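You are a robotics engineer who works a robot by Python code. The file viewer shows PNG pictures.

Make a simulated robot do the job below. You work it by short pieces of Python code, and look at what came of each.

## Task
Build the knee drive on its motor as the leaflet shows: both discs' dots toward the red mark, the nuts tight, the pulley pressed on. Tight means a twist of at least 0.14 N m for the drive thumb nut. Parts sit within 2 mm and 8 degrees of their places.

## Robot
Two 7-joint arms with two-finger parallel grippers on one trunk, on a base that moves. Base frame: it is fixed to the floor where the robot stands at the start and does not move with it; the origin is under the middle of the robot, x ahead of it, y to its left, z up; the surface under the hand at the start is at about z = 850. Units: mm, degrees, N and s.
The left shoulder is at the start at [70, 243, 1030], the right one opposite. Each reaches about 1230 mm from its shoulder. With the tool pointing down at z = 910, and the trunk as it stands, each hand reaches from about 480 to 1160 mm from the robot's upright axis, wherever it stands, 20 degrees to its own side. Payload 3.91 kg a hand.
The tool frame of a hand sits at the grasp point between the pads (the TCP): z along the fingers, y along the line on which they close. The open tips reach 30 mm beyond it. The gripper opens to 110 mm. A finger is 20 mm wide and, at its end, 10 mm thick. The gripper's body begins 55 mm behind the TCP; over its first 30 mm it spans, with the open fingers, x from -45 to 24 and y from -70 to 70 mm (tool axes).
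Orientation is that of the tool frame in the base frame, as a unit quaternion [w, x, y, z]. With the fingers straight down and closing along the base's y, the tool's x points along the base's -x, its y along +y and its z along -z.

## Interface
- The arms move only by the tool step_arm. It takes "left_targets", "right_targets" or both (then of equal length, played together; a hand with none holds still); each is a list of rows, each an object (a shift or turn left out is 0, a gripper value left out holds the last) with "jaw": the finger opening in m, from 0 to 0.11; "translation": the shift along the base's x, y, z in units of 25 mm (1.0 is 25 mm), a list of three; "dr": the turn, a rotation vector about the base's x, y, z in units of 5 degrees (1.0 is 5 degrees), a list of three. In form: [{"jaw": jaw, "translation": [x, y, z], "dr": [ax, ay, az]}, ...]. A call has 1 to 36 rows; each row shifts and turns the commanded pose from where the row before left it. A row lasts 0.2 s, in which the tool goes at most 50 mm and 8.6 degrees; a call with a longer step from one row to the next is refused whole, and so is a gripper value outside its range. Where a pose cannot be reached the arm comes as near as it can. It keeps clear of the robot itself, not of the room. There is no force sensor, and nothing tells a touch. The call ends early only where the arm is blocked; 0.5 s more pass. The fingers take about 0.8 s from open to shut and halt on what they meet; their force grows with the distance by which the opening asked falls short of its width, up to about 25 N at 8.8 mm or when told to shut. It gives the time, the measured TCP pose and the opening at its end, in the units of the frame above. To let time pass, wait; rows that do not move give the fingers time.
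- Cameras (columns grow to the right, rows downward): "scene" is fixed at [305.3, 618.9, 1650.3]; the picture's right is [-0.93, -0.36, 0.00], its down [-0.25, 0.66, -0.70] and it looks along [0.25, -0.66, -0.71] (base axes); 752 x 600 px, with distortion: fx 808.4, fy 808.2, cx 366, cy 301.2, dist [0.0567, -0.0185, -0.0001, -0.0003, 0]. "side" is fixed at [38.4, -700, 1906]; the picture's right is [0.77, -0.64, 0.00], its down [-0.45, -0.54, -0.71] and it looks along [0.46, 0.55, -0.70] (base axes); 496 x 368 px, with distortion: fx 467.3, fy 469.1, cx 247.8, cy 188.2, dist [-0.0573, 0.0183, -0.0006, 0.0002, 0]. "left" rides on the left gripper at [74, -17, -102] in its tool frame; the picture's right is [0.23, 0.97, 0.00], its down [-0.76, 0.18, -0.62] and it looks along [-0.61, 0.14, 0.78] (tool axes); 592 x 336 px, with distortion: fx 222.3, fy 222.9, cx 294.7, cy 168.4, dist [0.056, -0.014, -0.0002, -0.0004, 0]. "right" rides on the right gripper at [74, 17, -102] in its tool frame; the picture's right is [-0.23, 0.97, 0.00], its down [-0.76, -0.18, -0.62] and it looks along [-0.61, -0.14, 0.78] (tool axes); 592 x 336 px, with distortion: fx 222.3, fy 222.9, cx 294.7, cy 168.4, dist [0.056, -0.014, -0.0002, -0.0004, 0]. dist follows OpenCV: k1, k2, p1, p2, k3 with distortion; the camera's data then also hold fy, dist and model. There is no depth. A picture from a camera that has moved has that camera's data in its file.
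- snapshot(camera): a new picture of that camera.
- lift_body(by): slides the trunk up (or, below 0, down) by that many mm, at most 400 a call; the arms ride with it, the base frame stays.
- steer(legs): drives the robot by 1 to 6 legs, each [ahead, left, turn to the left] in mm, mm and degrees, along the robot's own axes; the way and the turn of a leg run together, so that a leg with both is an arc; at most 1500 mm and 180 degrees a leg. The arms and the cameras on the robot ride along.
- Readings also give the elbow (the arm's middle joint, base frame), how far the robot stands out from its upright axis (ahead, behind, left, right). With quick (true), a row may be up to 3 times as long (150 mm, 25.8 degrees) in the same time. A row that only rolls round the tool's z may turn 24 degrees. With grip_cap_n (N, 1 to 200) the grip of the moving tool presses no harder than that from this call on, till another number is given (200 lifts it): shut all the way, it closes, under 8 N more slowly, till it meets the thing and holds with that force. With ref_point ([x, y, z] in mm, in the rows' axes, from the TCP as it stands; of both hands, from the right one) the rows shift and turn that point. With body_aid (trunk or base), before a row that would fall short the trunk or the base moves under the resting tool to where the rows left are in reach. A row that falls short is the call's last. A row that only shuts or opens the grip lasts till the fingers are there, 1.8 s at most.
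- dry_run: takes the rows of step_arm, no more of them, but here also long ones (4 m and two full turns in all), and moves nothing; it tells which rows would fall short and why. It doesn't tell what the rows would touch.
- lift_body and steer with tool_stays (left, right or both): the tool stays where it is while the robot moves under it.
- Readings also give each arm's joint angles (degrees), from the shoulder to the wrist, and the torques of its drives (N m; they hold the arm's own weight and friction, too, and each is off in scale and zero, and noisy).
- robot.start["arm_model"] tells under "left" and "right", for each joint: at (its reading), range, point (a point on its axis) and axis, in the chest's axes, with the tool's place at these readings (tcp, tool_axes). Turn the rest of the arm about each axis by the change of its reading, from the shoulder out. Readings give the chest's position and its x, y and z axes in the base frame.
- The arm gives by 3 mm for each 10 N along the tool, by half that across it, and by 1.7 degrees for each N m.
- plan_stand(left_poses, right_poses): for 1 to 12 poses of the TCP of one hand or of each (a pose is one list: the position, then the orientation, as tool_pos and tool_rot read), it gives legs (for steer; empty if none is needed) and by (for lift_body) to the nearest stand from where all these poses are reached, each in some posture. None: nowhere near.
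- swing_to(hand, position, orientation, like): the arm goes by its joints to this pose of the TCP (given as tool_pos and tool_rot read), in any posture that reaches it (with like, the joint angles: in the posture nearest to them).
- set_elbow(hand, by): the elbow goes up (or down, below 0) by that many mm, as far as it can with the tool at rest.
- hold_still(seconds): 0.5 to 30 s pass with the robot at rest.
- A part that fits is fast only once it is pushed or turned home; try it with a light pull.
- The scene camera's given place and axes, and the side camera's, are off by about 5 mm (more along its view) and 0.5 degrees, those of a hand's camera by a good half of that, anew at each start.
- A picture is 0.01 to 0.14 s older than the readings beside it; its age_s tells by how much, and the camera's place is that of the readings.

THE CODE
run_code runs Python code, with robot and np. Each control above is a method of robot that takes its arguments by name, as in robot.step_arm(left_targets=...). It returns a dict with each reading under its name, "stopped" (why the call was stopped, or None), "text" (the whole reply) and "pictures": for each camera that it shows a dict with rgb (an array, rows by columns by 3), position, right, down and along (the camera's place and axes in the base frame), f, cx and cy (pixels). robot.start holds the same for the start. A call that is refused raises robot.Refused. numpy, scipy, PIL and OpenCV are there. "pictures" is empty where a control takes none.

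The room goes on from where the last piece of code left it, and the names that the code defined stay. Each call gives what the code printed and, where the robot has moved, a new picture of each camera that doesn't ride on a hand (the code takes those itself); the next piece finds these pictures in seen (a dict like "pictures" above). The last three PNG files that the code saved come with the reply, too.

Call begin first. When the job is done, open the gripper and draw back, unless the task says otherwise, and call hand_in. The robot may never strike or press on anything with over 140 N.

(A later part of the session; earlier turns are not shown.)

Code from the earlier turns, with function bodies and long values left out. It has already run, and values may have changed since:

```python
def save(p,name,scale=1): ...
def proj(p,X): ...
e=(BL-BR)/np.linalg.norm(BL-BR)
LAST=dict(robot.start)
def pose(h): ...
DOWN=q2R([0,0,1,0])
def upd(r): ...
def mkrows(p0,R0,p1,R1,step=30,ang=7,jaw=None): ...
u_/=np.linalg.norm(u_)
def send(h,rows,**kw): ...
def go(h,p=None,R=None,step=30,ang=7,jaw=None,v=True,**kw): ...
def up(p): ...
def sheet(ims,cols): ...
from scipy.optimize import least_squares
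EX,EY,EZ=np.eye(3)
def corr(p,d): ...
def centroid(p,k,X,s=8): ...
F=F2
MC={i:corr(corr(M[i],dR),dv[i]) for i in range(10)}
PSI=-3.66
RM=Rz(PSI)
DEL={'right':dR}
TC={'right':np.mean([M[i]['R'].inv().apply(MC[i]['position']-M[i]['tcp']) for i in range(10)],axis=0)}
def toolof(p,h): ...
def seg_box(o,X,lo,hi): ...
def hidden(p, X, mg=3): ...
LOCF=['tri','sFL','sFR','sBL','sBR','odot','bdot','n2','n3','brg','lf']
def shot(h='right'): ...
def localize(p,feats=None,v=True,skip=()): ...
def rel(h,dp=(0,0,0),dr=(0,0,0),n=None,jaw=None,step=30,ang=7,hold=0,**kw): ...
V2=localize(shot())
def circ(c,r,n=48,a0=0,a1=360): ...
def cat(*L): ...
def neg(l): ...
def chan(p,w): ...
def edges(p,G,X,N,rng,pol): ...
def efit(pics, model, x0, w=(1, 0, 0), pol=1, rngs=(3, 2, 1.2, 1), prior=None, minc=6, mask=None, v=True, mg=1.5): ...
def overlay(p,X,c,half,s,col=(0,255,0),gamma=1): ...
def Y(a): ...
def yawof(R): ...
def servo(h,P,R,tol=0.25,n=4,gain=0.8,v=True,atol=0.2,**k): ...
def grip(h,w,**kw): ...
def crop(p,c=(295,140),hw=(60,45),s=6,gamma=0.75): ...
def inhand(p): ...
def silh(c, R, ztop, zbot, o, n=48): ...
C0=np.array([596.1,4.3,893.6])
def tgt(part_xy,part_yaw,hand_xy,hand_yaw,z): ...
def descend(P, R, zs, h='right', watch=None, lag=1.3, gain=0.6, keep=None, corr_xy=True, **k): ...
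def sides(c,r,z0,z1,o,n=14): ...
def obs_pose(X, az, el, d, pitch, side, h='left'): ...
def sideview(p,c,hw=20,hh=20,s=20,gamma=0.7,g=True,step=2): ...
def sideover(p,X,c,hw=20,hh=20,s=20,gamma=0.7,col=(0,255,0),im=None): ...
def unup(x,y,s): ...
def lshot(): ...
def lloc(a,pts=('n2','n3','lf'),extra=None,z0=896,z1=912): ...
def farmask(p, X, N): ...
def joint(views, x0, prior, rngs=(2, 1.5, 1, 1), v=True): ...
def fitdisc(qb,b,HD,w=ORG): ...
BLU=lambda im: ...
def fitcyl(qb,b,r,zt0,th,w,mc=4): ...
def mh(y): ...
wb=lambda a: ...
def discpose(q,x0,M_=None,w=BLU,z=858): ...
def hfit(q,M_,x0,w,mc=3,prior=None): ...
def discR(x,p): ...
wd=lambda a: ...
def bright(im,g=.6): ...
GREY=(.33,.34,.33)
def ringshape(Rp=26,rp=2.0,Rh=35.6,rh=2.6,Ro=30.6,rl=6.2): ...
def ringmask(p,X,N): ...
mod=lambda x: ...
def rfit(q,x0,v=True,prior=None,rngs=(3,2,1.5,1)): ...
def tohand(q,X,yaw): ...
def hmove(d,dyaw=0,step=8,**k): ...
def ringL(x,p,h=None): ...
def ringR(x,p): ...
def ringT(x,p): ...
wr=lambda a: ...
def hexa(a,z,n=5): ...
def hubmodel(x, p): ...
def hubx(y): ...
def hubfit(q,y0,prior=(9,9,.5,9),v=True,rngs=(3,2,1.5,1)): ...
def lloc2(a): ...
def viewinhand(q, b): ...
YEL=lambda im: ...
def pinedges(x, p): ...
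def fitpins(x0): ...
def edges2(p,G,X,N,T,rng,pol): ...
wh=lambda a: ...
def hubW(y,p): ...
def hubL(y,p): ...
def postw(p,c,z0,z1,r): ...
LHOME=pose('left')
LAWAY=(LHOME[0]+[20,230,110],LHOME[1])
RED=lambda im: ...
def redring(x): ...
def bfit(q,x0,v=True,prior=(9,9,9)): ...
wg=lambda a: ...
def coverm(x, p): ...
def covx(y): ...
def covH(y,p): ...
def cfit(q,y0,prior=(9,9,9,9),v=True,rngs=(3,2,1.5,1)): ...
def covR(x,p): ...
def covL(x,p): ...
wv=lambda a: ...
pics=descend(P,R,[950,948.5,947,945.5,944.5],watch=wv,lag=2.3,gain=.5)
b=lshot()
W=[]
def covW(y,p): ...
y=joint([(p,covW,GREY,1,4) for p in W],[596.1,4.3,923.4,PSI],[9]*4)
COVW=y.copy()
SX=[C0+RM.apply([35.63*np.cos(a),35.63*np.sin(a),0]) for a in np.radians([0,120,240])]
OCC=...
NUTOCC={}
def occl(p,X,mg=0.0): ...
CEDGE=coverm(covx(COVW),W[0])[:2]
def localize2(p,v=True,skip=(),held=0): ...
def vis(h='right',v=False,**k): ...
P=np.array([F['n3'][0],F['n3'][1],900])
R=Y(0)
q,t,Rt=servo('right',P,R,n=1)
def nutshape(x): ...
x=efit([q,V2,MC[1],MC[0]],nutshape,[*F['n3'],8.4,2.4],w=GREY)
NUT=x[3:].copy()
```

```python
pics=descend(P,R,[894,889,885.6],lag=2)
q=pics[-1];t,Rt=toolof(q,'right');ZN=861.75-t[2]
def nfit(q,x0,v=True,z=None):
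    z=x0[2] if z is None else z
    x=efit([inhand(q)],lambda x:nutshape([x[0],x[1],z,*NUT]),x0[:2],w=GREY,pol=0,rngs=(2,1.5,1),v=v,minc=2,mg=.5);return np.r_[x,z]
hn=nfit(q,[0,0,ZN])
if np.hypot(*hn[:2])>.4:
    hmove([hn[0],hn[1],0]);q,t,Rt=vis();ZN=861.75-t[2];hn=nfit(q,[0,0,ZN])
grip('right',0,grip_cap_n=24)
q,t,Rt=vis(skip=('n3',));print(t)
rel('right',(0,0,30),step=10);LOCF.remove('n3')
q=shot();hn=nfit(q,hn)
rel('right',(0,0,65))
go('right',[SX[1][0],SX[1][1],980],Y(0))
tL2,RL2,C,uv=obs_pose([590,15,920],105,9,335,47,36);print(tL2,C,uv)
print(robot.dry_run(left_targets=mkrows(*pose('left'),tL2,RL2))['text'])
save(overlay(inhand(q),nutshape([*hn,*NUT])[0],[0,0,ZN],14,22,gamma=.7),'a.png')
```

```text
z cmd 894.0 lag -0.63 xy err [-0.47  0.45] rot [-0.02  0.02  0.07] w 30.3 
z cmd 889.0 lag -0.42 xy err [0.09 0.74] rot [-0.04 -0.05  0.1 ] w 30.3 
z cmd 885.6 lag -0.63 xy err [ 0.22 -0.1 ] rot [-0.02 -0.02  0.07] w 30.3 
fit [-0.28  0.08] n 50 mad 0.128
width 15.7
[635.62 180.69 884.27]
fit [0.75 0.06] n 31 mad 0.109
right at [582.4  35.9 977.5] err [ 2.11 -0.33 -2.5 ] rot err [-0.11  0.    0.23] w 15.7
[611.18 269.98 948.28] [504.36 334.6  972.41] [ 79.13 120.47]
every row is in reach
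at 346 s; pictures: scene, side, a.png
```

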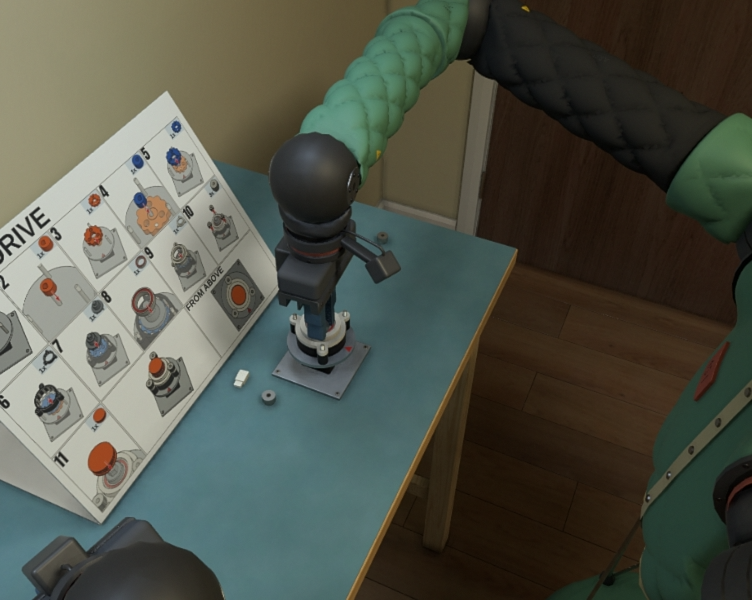

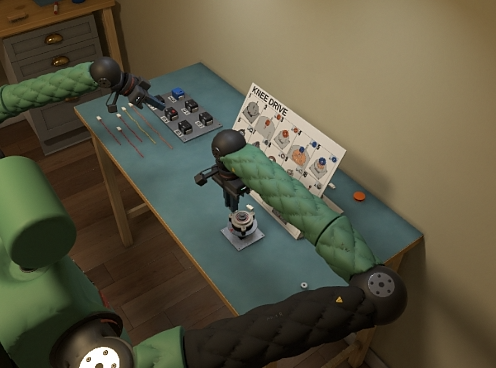

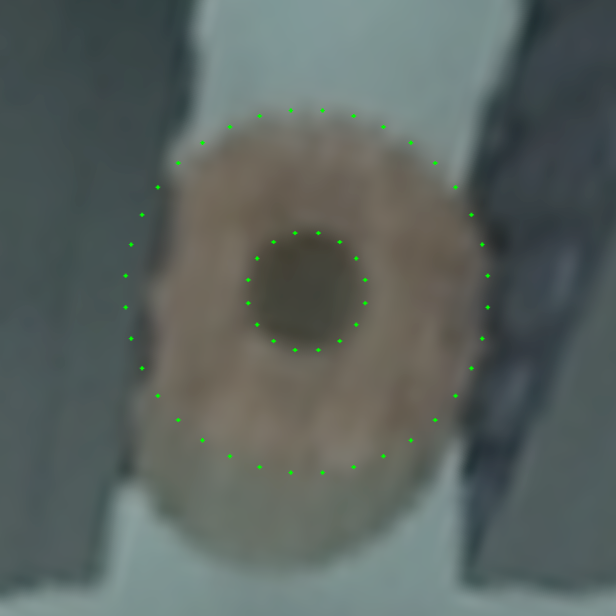

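```python
go('left',tL2,RL2,step=20);LOBS=(tL2,RL2)
ZN=-22.5
S=SX[1]
def lloc3(a,v=False):
    d=np.zeros(6)
    for it in range(2):
        o=a['position'];az=np.degrees(np.arctan2(*(C0-o)[1::-1]))
        X,N=cat(sides(SX[1],6.4,896,913,o,8),sides(C0,42.7,890.5,892.5,o,3),sides(SX[0],6.4,896,908,o,6),circ([C0[0],C0[1],893.6],30.6,10,az+125,az+165),circ([C0[0],C0[1],893.6],30.6,10,az+210,az+240),circ([SX[1][0],SX[1][1],893.6],6.4,8,az+130,az+230))
        pts=[(F[k],centroid(a,k,F[k])) for k in('n2','lf') if k in LOCF]
        T=np.array([EZ if abs(n@(x-o))/np.linalg.norm(x-o)<.2 else np.cross(EZ,n) for x,n in zip(X,N)])
        G=chan(a,GREY);m,n2,sc=edges2(a,G,X,N,T,2 if it==0 else 1,0);ok=sc>4
        def res(d):
            c=corr(a,d);return np.r_[((proj(c,X)-m)*n2).sum(1)[ok]/.4,np.concatenate([(proj(c,x)-u)/.2 for x,u in pts]),d[:3]/1,d[3:]/.15]
        s=least_squares(res,np.zeros(6),loss='cauchy',f_scale=1.5);a=corr(a,s.x)
    if v:print('lloc3',s.x,ok.sum(),np.median(abs(s.fun[:ok.sum()]))*.4,s.fun[ok.sum():-6]*.2)
    return a
NV=[]
for yw in(-72,18,70):
    go('right',[S[0],S[1],972],Y(yw),v=False)
    q,t,Rt=servo('right',[S[0],S[1],964],Y(yw),n=2,held=8.4);localize2(q,held=8.4);b=lloc3(lshot(),v=True);NV.append((q,b));print(nfit(q,[.3,0,ZN],v=False),LAST['right_joint angles'])
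def nutin(q,h):
    t,Rt=toolof(q,'right');return t+(Rt*DOWN.inv()).apply(h)
save(np.hstack([sideover(b,np.vstack([silh(nutin(q,[.35,.05,ZN]),8.3,nutin(q,[0,0,ZN])[2],nutin(q,[0,0,ZN])[2]-11.8,b['position'])[0],sides(S,2.35,916,923.3,b['position'],6)[0]]),[S[0],S[1],928],18,20,15) for q,b in NV]),'a.png')
save(up(b),'b.png',2)
```

```text
left at [611.5 271.1 951.6] err [0.32 1.12 3.32] rot err [ 0.    0.16 -0.09] w 0.3
servo 2 left over [ 0.12 -0.61  0.3 ] [ 0.08  0.2  -0.12]
loc2 [ 0.06 -0.04 -0.01 -0.01 -0.02 -0.  ] {'sFL': 0.07, 'sBL': 0.06, 'n2': 0.03} edges 13 0.09
lloc3 [-0.08 -0.15  0.28 -0.03 -0.01  0.01] 55 0.08978963218370646 [-0.58  0.01  0.08  0.1 ]
[  0.35   0.24 -22.5 ] [101.8, 28.2, -87.6, 120.0, -77.8, 91.5, -15.9]
servo 2 left over [-0.51 -0.09  0.11] [-0.31 -0.06  0.31]
loc2 [ 0.13  0.05  0.08  0.02 -0.04 -0.01] {'tri': 0.03, 'sFL': 0.04, 'sFR': 0.01} edges 39 0.1
lloc3 [-0.35 -0.26  0.37 -0.03  0.01  0.01] 54 0.12952688649014665 [-0.64 -0.02  0.06  0.06]
[  0.28   0.11 -22.5 ] [96.8, 27.9, -81.5, 119.7, -79.4, 96.6, -104.8]
servo 2 left over [ 0.1   0.49 -0.34] [ 0.03  0.04 -0.13]
loc2 [ 0.05  0.14  0.09  0.05 -0.02 -0.01] {'tri': 0.02, 'sFL': 0.08, 'sBR': 0.09, 'lf': 0.03} edges 57 0.13
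lloc3 [-0.4  -0.28  0.23 -0.04  0.03  0.  ] 54 0.12675506216016605 [-0.55  0.    0.03  0.08]
[  0.3    0.14 -22.5 ] [93.8, 27.5, -78.6, 119.9, -81.1, 99.2, -156.7]
at 360 s; pictures: scene, side, a.png, b.png
```

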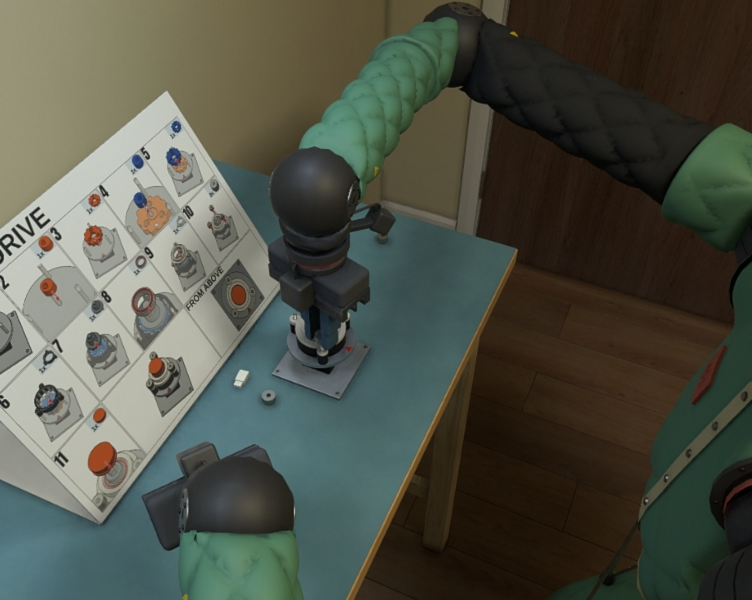

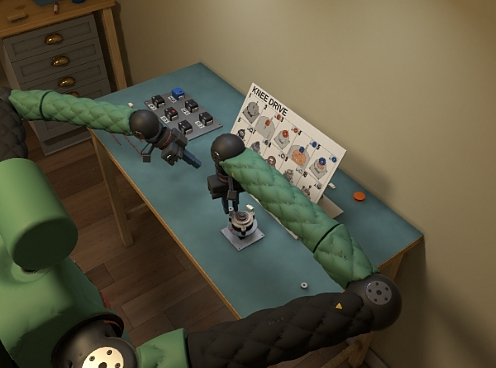

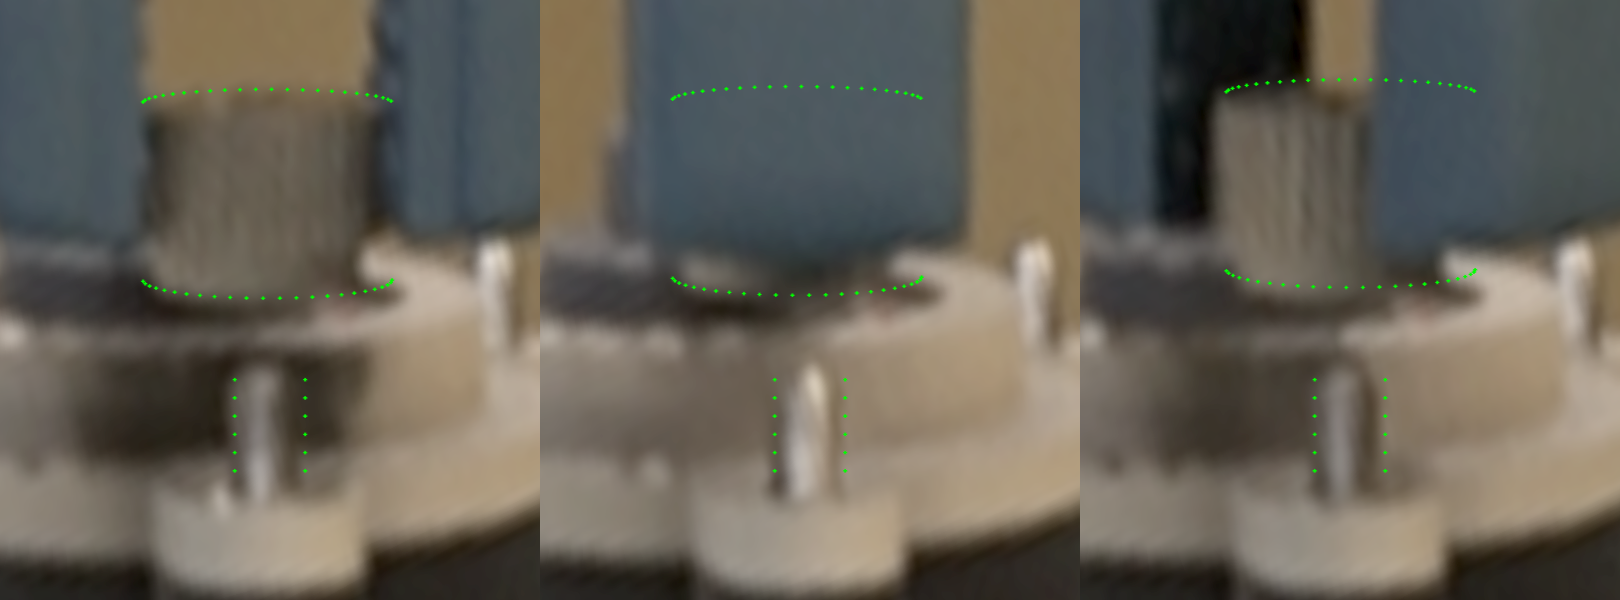

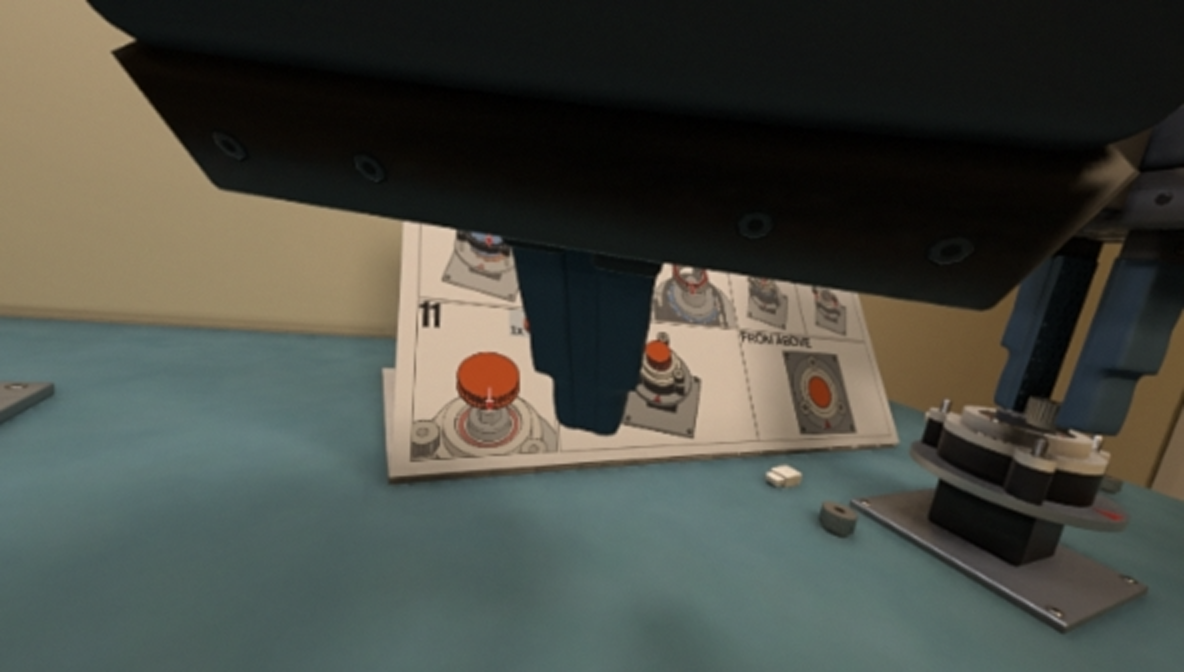

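```python
hn=np.array([0.3,0.13,ZN])
P,R=tgt(S,0,hn[:2],-72,962)
rel('right',dr=(0,0,2))
wn=lambda a:nfit(a,hn,v=False)[:2]
pics=descend(P,R,[961,959.5,958.3,957,956,955,954],watch=wn,lag=1.6,gain=.5,held=8.4)
print(LAST['right_joint torques'])
b=lloc3(lshot())
save(np.hstack([crop(pics[-1],hw=(45,45),s=6),sideview(b,[S[0],S[1],925],20,18,15)[0]]),'a.png')
```

```text
z cmd 961.0 lag -0.20 xy err [-0.14  0.09] rot [ 0.31 -0.08 -0.13] w 15.7 [0.28 0.15]
z cmd 959.5 lag 0.49 xy err [ 0.67 -0.03] rot [ 0.35 -0.11 -0.14] w 15.7 [0.29 0.15]
z cmd 958.3 lag 0.27 xy err [-0.07 -0.24] rot [ 0.34 -0.12 -0.13] w 15.7 [0.29 0.14]
z cmd 957.0 lag 0.09 xy err [0.12 0.29] rot [ 0.33 -0.09 -0.15] w 15.7 [0.3  0.14]
z cmd 956.0 lag 0.45 xy err [0.26 0.01] rot [ 0.31 -0.09 -0.13] w 15.7 [0.31 0.14]
z cmd 955.0 lag 0.21 xy err [-0.19 -0.05] rot [ 0.35 -0.11 -0.15] w 15.7 [0.29 0.13]
z cmd 954.0 lag 0.63 xy err [-0.36  0.  ] rot [ 0.33 -0.12 -0.13] w 15.7 [0.3  0.13]
[48.84, -2.68, 20.33, -7.73, -0.08, -0.37, -0.22]
at 364 s; pictures: scene, side, a.png
```

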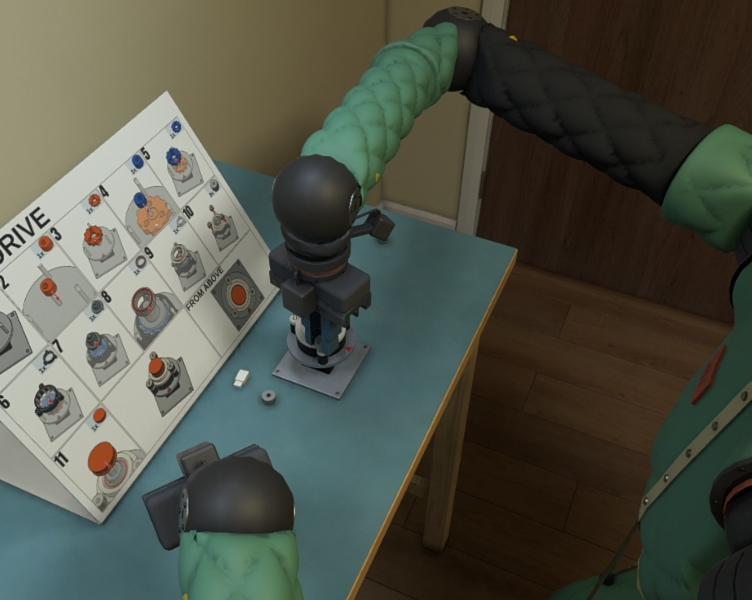

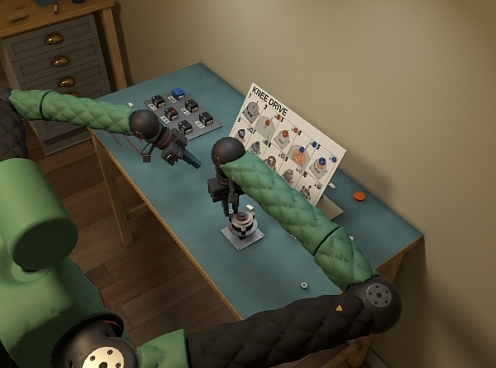

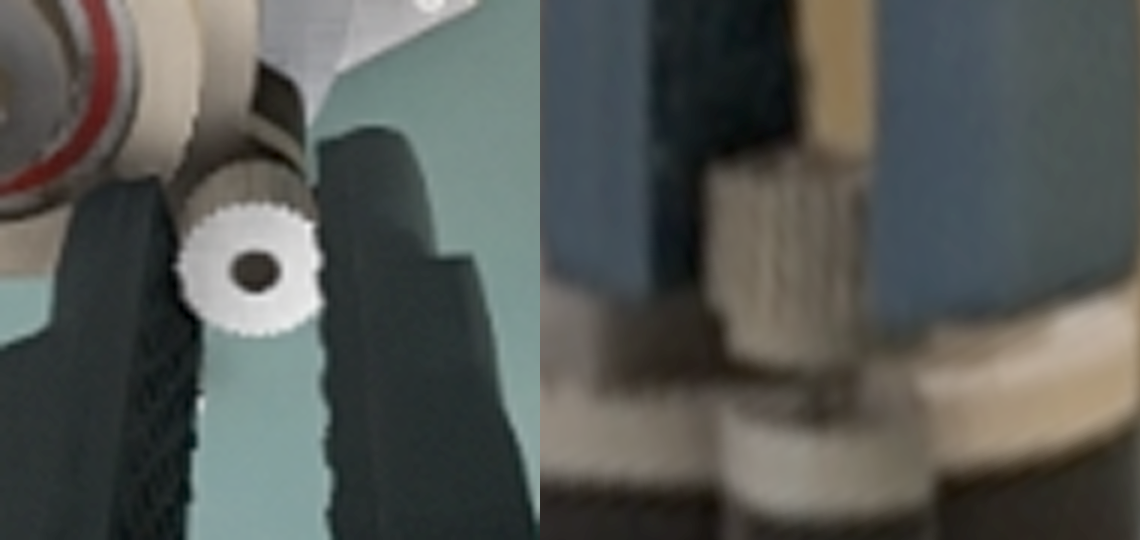

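```python
def spin(ang,dz=0,per=15,off=(0,0),**kw):
    n=int(np.ceil(abs(ang)/per));rows=[dict(translation=[0,0,dz/n/25],dr=[0,0,ang/n/5]) for i in range(n)]
    if np.any(off): kw['ref_point']=[float(off[0]),float(off[1]),0.]
    return send('right',rows,**kw)
q,t,Rt=vis(held=8.4)
try:
    spin(-135.7,per=12,off=(Rt*DOWN.inv()).apply(hn)[:2])
except Exception as ex: print(ex)
q,t,Rt=vis(held=8.4,v=True);print(t,yawof(Rt),wn(q),nutin(q,hn)-S,LAST['right_joint torques'])
P,R=tgt(S,0,hn[:2],-yawof(Rt),962)
pics=descend(P,R,[953.5,952.5,951.5,950.5,949.5],watch=wn,lag=1.6,gain=.5,held=8.4)
b=lloc3(lshot())
save(np.hstack([crop(pics[-1],hw=(45,45),s=6),sideview(b,[S[0],S[1],925],20,18,15)[0]]),'a.png')
```

```text
loc2 [-0.06 -0.37  0.01 -0.02 -0.15 -0.08] {'sFL': 0.16, 'sBL': 0.06, 'n2': 0.08} edges 8 0.45
[580.1   36.83 952.89] -63.65819893436614 [0.42 0.16] [ 0.06  0.25 36.79] [47.39, -3.35, 20.69, -8.36, -0.25, -0.98, -0.01]
z cmd 953.5 lag -0.58 xy err [0.25 0.53] rot [-0.53  0.15 -0.22] w 15.6 [0.37 0.15]
z cmd 952.5 lag 0.44 xy err [0.25 0.53] rot [-0.54  0.15 -0.22] w 15.6 [0.4  0.14]
z cmd 951.5 lag 1.39 xy err [0.14 0.51] rot [-0.51  0.09 -0.23] w 15.6 [0.44 0.19]
z cmd 950.5 lag 2.40 xy err [0.1 0.5] rot [-0.45  0.04 -0.26] w 15.6 [0.44 0.18]
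LAGGING
at 368 s; pictures: scene, side, a.png
```

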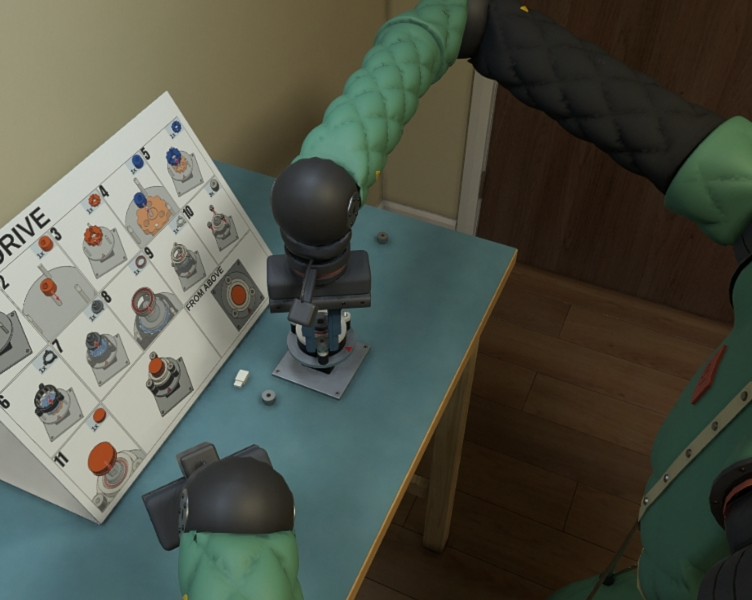

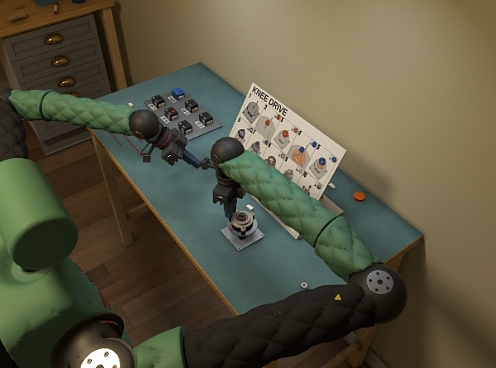

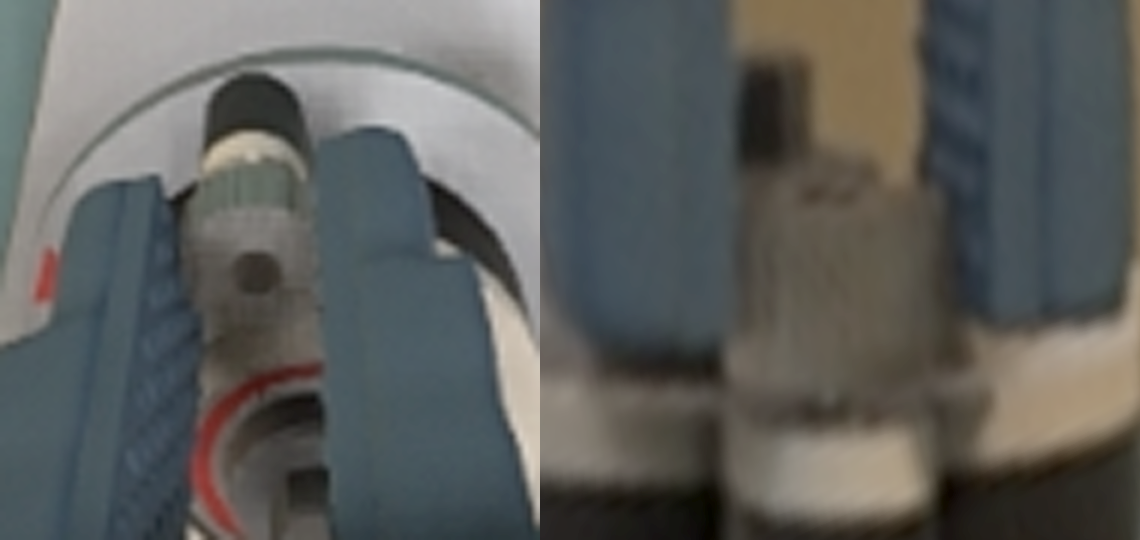

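```python
def nutz(q,S,z0):
    t,Rt=toolof(q,'right');U=(Rt*DOWN.inv()).apply(EY)
    x=efit([q],lambda x:neg(circ([S[0]+U[0]*x[1],S[1]+U[1]*x[1],x[0]],NUT[1],20)),[z0,0],w=GREY,pol=1,rngs=(2.5,1.5,1),v=False,minc=1.5,mg=.3)
    return x
def tq7(n=6):
    v=[]
    for i in range(n): v.append(upd(robot.hold_still(seconds=0.5))['right_joint torques'][6])
    return round(float(np.mean(v)),3),round(float(np.std(v)),3)
rel('right',(0,0,2.3))
grip('right',23)
q,t,Rt=vis();print('nut',nutz(q,S,930.4),t)
rel('right',(0,0,7),n=2)
spin(135.7,per=15)
q,t,Rt=servo('right',[S[0],S[1],959],Y(72),n=2,held=8.4);print('nut',nutz(q,S,930.4))
pics=descend(np.array([S[0],S[1],0]),Y(72),[957,955.6],held=8.4,gain=.6)
print('free torque',tq7())
grip('right',0,grip_cap_n=200)
q,t,Rt=vis(held=8.4);print('nut',nutz(q,S,930.4),t,tq7())
for i in range(2):
    spin(-90,-0.2,per=15);q,t,Rt=vis(held=8.4,v=True);print('nut',nutz(q,S,930.2),t,yawof(Rt),tq7(3),LAST['right_width'])
b=lloc3(lshot())
save(np.hstack([crop(q,hw=(45,45),s=6),sideview(b,[S[0],S[1],925],20,18,15)[0]]),'a.png')
```

```text
width 22.6
nut [929.95   0.25] [579.72  36.68 952.68]
servo 2 left over [ 0.06 -0.36 -0.62] [ 0.14 -0.11 -0.15]
nut [930.46  -0.41]
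z cmd 957.0 lag -0.52 xy err [-0.03 -0.6 ] rot [-0.31  0.15 -0.24] w 22.6 
z cmd 955.6 lag -0.45 xy err [-0.16  0.29] rot [-0.23  0.07 -0.26] w 22.6 
free torque (-0.193, 0.084)
width 15.6
nut [930.41  -0.25] [580.58  36.96 954.95] (-0.153, 0.066)
loc2 [-0.2   1.33  0.97  0.06  0.17 -0.44] {'tri': 0.12, 'sFL': 0.18, 'sFR': 0.09, 'n2': 0.1, 'n1': 0.08} edges 13 0.39
nut [930.07   0.11] [581.16  36.25 954.15] -17.924415612581722 (-0.167, 0.009) 15.5
loc2 [-0.96 -0.35 -0.15 -0.13  0.12  0.01] {'sFL': 0.15, 'sBL': 0.08, 'lf': 0.07} edges 33 0.11
nut [931.96   0.12] [580.95  38.52 954.44] -108.17572013135148 (-0.12, 0.057) 15.5
at 387 s; pictures: scene, side, a.png
```

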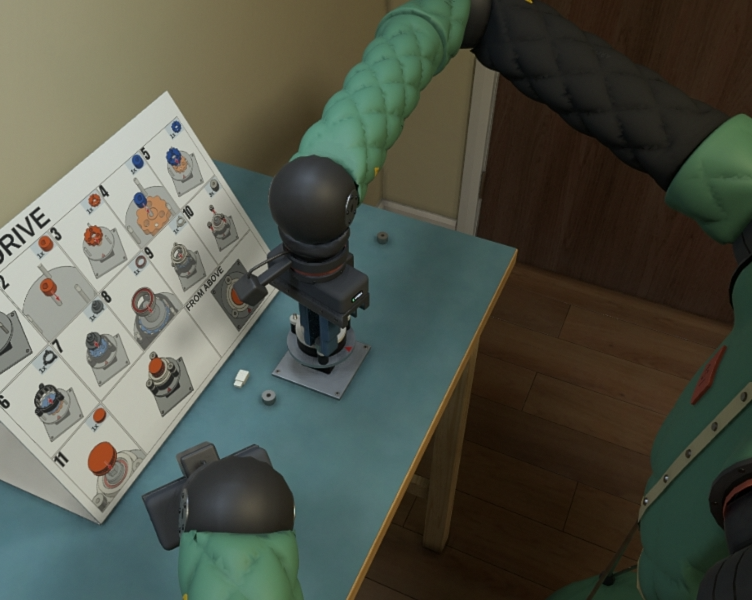

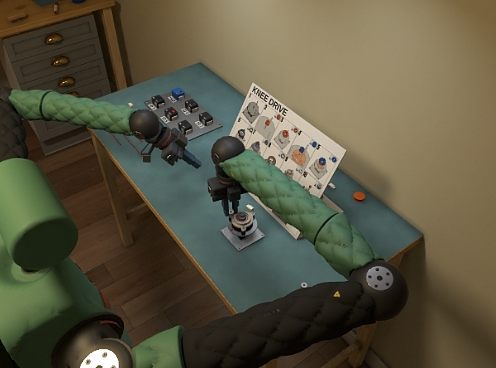

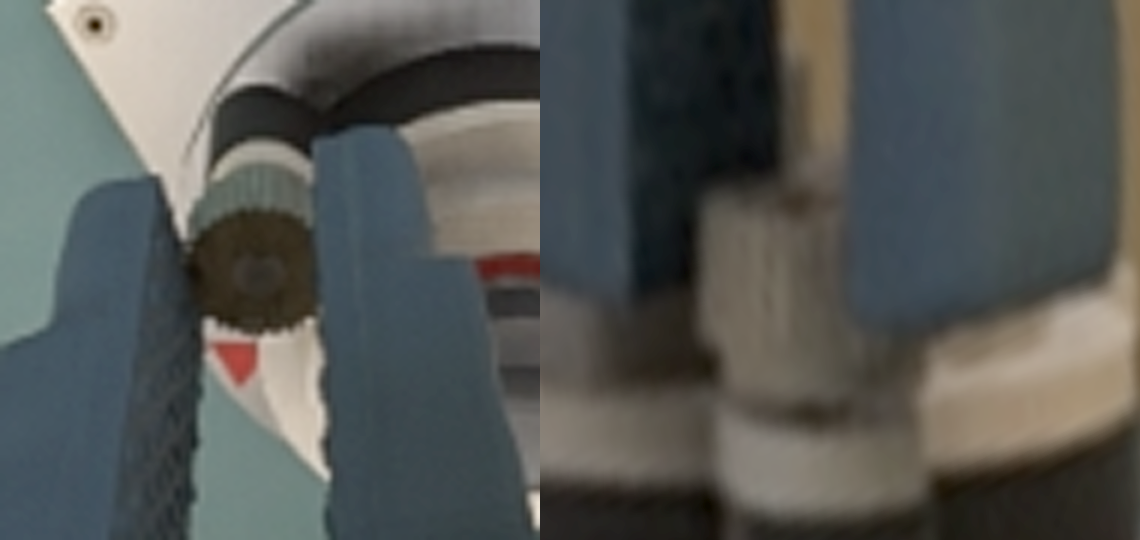

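```python
print(pose('right')[0],LAST['right_joint angles'])
grip('right',23)
q,t,Rt=vis(held=8.4,v=True);print(t)
rel('right',(0,0,8),n=2)
spin(50,per=15);rel('right',(0,0,25))
q1,t,Rt=vis(held=0,v=True);b=lloc3(lshot(),v=True)
def nuttop(pics,S,z0):
    return efit(pics,lambda x:nutshape([x[0],x[1],x[2],*NUT]),[S[0],S[1],z0],w=GREY,pol=0,rngs=(2,1.5,1),minc=2,prior=[.15,.15,9])
x=nuttop([q1],S,929.4)
def ruler(b,S,zc=922,hw=16,hh=14,s=24):
    im,U=sideview(b,[S[0],S[1],zc],hw,hh,s,.8)
    for z in range(int(zc-hh)+1,int(zc+hh)):
        j=int((zc+hh-z)*s);im[j,:(30 if z%5==0 else 12)]=(0,255,0)
    return im
save(np.hstack([overlay(q1,nutshape([*x,*NUT])[0],x,14,24),ruler(b,S),ruler(NV[0][1],S)]),'a.png')
```

```text
[580.1  38.6 954.3] [101.7, 28.2, -88.1, 119.9, -77.6, 91.1, 20.3]
width 23.5
loc2 [-0.65  0.18 -0.21 -0.02  0.05 -0.02] {'sFL': 0.0, 'sBL': 0.04, 'lf': 0.02} edges 28 0.1
[580.45  38.04 954.32]
loc2 [-0.2  -0.89  0.2  -0.1  -0.01  0.06] {'sFL': 0.13, 'sBL': 0.15, 'n2': 0.05} edges 26 0.19
lloc3 [ 0.07 -0.18  0.35 -0.01 -0.03 -0.03] 53 0.11459736278407787 [-0.84 -0.11 -0.05  0.1 ]
fit [580.31  36.22 929.  ] n 45 mad 0.107
at 391 s; pictures: scene, side
```

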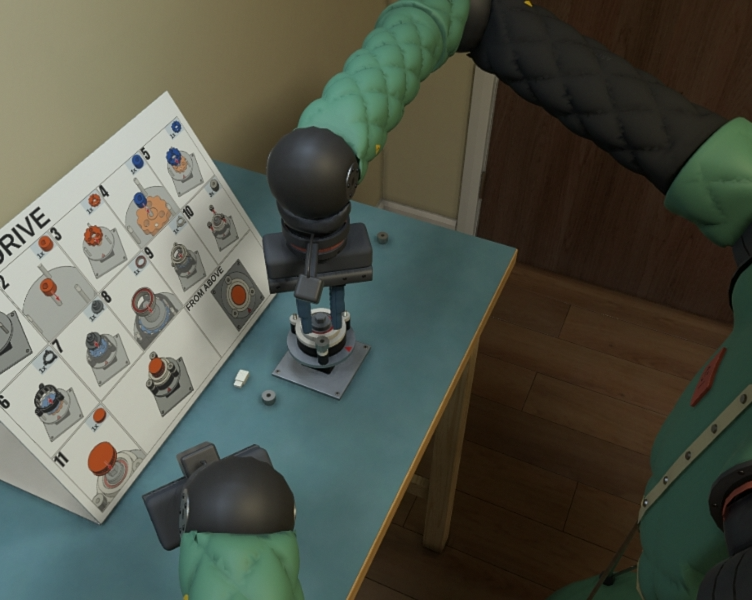

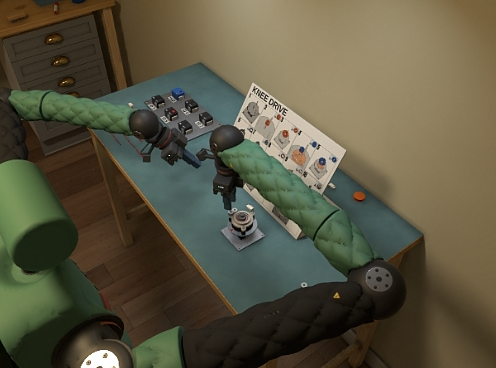

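View /workdir/runs/start0/a.png

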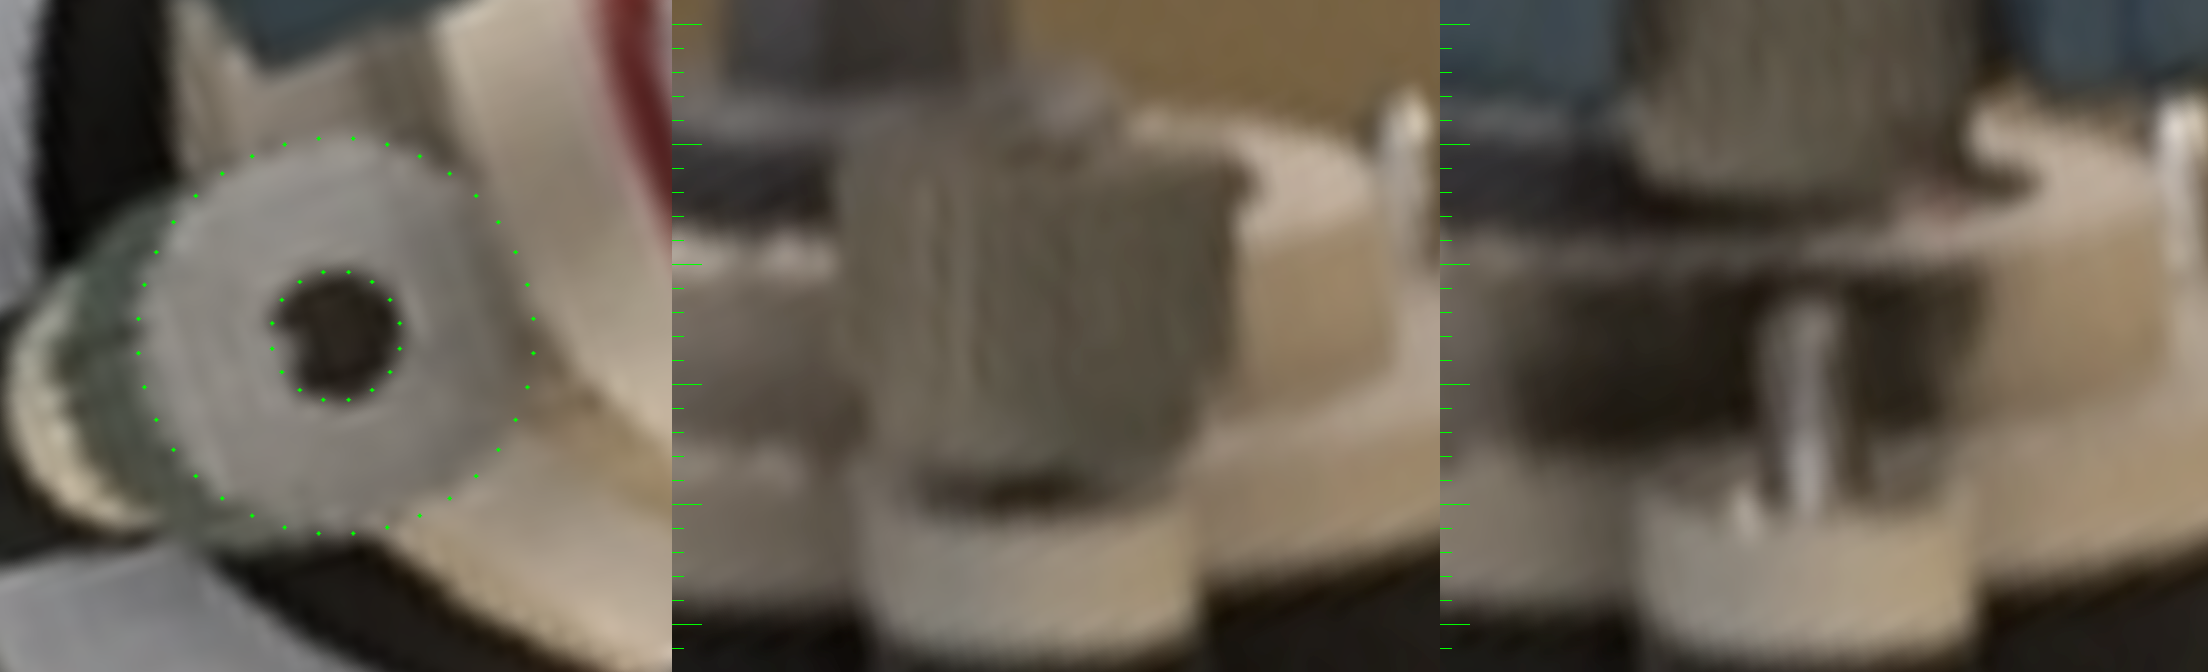

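```python
def settle(): send('right',[{'translation':[0,0,0]}])
def turn_to(yw,per=15):
    d=yw-CURYAW[0];spin(d,per=per);CURYAW[0]=yw
CURYAW=[yawof(pose('right')[1])]
def regrip(S,yw,zt,zg,cap=200):
    # hand is open and clear; turn to yw, centre, come down to TCP height zg and grip
    turn_to(yw);settle()
    q,t,Rt=servo('right',[S[0],S[1],zg+6],Y(yw),n=2,v=False);x=nuttop([q],S,zt)
    zc=t[2]
    for z in(zg+2.5,zg):
        d=(np.array([S[0],S[1],0])-t)*.6;d[2]=z-zc;zc=z;rel('right',d,step=4);q,t,Rt=vis(held=8.4)
    if abs(t[2]-zg)>.4: rel('right',(0,0,(zg-t[2])*.8))
    grip('right',0,grip_cap_n=cap);q,t,Rt=vis(held=8.4);print('gripped at',t,'off',(t-S)[:2])
    return x[2],q,t,Rt
def stroke(S,ang,q,pitch=2.0,chunk=45,zmin=953.8,ntq=3):
    t,Rt=toolof(q,'right');h=(Rt*DOWN.inv()).inv().apply(S-t);h[2]=0;h=np.clip(h,-.6,.6);n=int(round(abs(ang)/chunk));d=np.zeros(3)
    for i in range(n):
        a=ang/n;k=int(np.ceil(abs(a)/12));dz=pitch*a/360
        rows=[dict(translation=list((d+[0,0,dz])/k/25),dr=[0,0,a/k/5]) for j in range(k)]+[{'translation':[0,0,0]}]
        send('right',rows);CURYAW[0]+=a
        tq=tq7(ntq);q,t,Rt=vis(held=8.4);er=t+(Rt*DOWN.inv()).apply(h)-S;d=-np.clip(er*.7,-.6,.6);d[2]=0
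        print('yaw %.1f z %.2f'%(yawof(Rt),t[2]),'err',er[:2],'tq',tq,'w',LAST['right_width'],q['q'])
        if t[2]<zmin:print('low');break
    return q
def letgo(up_=9):
    grip('right',23);rel('right',(0,0,up_),n=2)
rel('right',(0,0,-22))
zt_,q,t,Rt=regrip(S,72,929,955.5)
q=stroke(S,-180,q)
letgo();turn_to(-60);rel('right',(0,0,12));q1,t,Rt=vis();x=nuttop([q1],S,928);b=lloc3(lshot())
save(np.hstack([overlay(q1,nutshape([*x,*NUT])[0],x,14,20),ruler(b,S,s=20)]),'a.png')
```

```text
fit [580.33  36.7  928.97] n 52 mad 0.101
width 15.3
gripped at [580.    35.92 954.98] off [-0.29 -0.31]
yaw 27.0 z 954.61 err [0.08 0.2 ] tq (-0.157, 0.026) w 15.2 (3, 45)
yaw -18.4 z 954.24 err [ 0.06 -0.12] tq (-0.083, 0.045) w 15.2 (5, 14)
yaw -63.3 z 954.16 err [0.   0.03] tq (-0.21, 0.088) w 15.2 (3, 8)
yaw -108.5 z 954.25 err [0.17 0.97] tq (-0.06, 0.08) w 15.2 (3, 33)
width 23.2
fit [580.06  36.15 928.19] n 46 mad 0.109
at 411 s; pictures: scene, side, a.png
```

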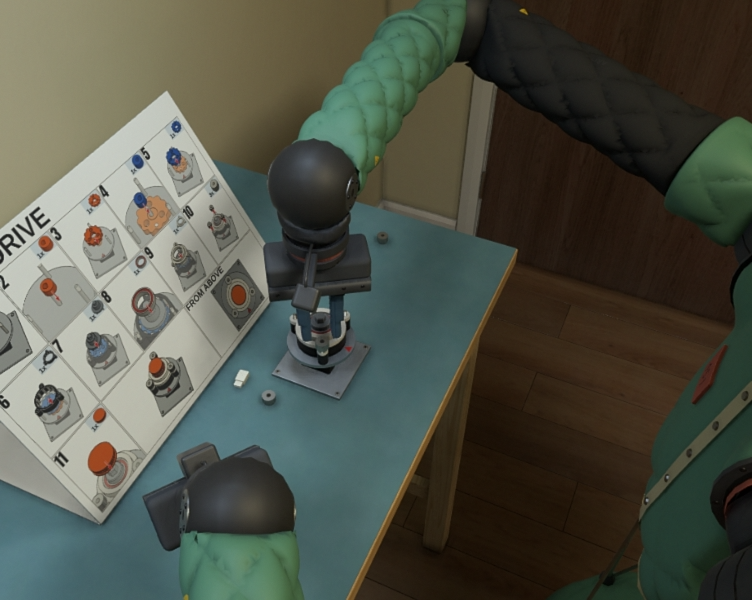

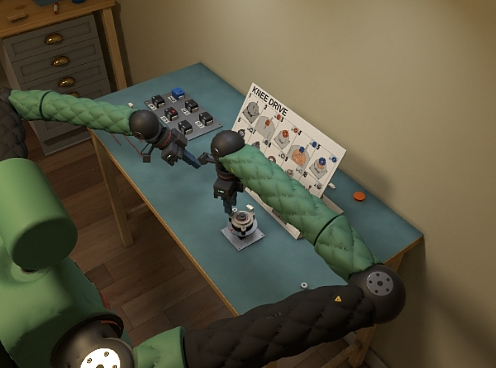

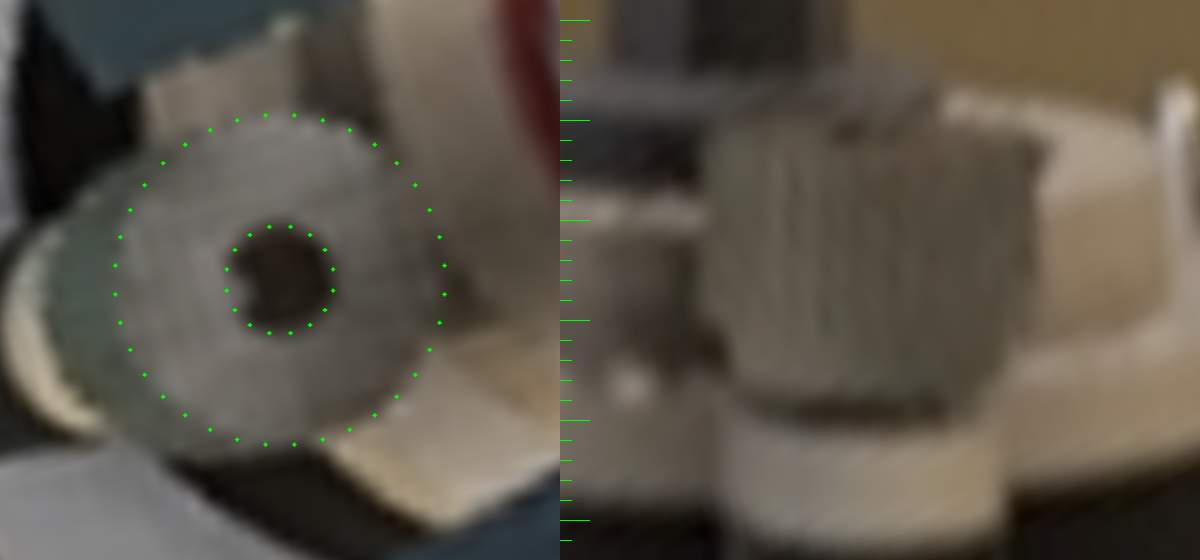

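```python
def check(S,z0,yw=-60):
    turn_to(yw);rel('right',(0,0,12));settle();q1,t,Rt=vis();x=nuttop([q1],S,z0);b=lloc3(lshot())
    return x,q1,b
rel('right',(0,0,-12))
zt_,q,t,Rt=regrip(S,72,928.2,955.0)
q=stroke(S,-270,q,pitch=1.2)
letgo();x,q1,b=check(S,927.5)
save(np.hstack([overlay(q1,nutshape([*x,*NUT])[0],x,14,20),ruler(b,S,s=20)]),'a.png')
```

```text
fit [580.34  36.75 928.81] n 51 mad 0.117
width 15.6
gripped at [580.27  35.87 954.45] off [-0.02 -0.36]
yaw 26.9 z 954.20 err [-0.07  0.12] tq (-0.123, 0.135) w 15.5 (3, 45)
yaw -18.2 z 954.19 err [-0.15  0.1 ] tq (-0.003, 0.031) w 15.5 (5, 14)
yaw -63.1 z 954.11 err [0.04 0.3 ] tq (-0.19, 0.093) w 15.5 (3, 7)
yaw -108.2 z 954.08 err [0.12 0.7 ] tq (-0.17, 0.024) w 15.5 (3, 33)
yaw -153.2 z 953.63 err [0.28 0.39] tq (-0.217, 0.031) w 15.5 (4, 60)
low
width 23.5
fit [580.12  36.15 927.77] n 50 mad 0.178
at 434 s; pictures: scene, side, a.png
```

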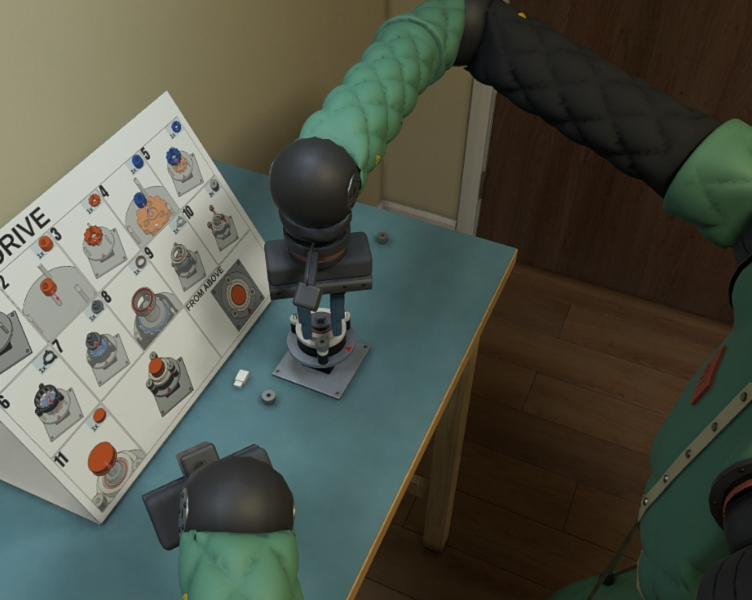

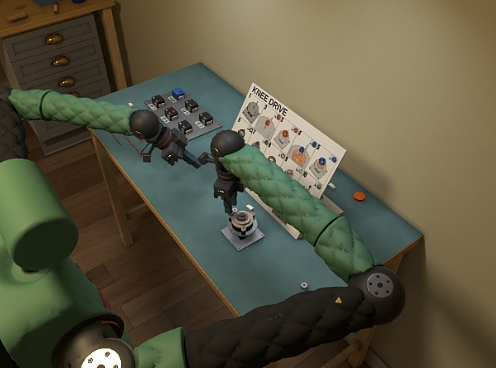

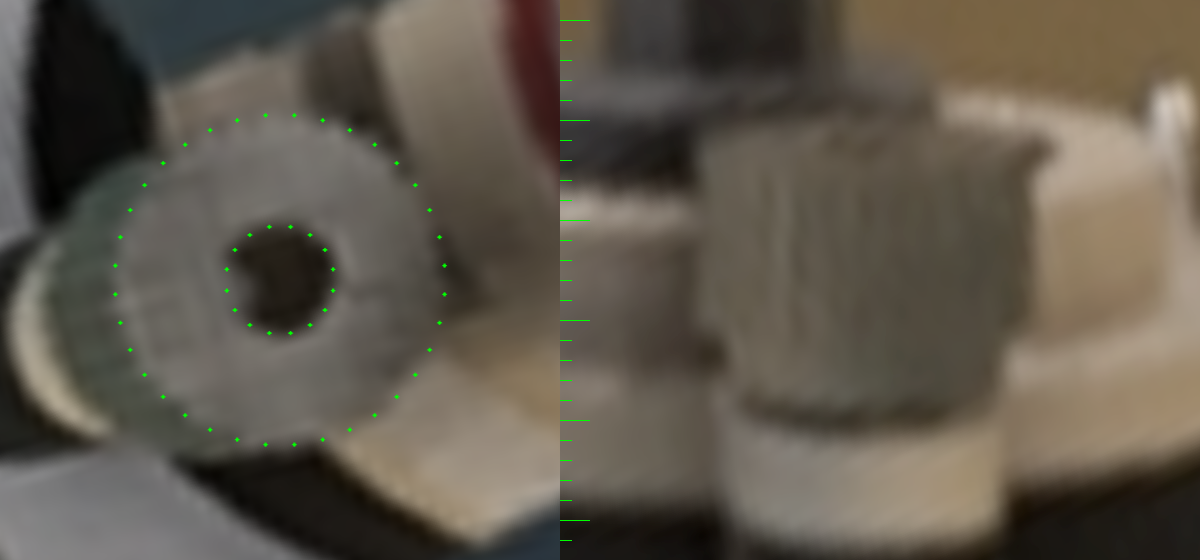

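```python
ims=[]
for k in range(2):
    rel('right',(0,0,-12))
    zt_,q,t,Rt=regrip(S,72,927.7,955.0)
    q=stroke(S,-225,q,pitch=0.6,zmin=953.5)
    letgo();x,q1,b=check(S,927.3);ims.append(ruler(b,S,s=20))
save(np.hstack(ims),'a.png')
```

```text
fit [580.63  37.2  927.69] n 51 mad 0.09
width 15.7
gripped at [580.33  36.26 954.51] off [0.04 0.03]
yaw 27.5 z 954.26 err [-0.14  0.26] tq (-0.13, 0.054) w 15.6 (3, 45)
yaw -17.8 z 954.11 err [ 0.32 -0.12] tq (-0.213, 0.005) w 15.5 (5, 13)
yaw -62.9 z 954.17 err [ 0.15 -0.16] tq (-0.1, 0.104) w 15.5 (3, 6)
yaw -108.0 z 954.36 err [0.35 0.73] tq (-0.147, 0.038) w 15.4 (3, 33)
yaw -152.9 z 953.94 err [0.38 0.1 ] tq (-0.087, 0.103) w 15.4 (4, 59)
width 23.0
fit [580.23  36.21 927.08] n 44 mad 0.116
fit [580.4   36.35 928.67] n 52 mad 0.104
width 15.8
gripped at [580.2   36.04 955.59] off [-0.09 -0.19]
yaw 26.6 z 954.79 err [0.34 0.89] tq (-0.103, 0.038) w 15.8 (3, 42)
yaw -18.5 z 954.39 err [0.12 0.37] tq (-0.153, 0.075) w 15.8 (5, 14)
yaw -63.4 z 954.14 err [0.23 0.02] tq (-0.253, 0.045) w 15.8 (3, 7)
yaw -108.5 z 954.15 err [0.34 0.16] tq (-0.173, 0.094) w 15.7 (3, 33)
yaw -153.2 z 954.02 err [ 0.69 -0.12] tq (-0.167, 0.068) w 15.7 (4, 59)
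width 23.4
fit [580.21  36.22 926.63] n 42 mad 0.142
at 482 s; pictures: scene, side, a.png
```

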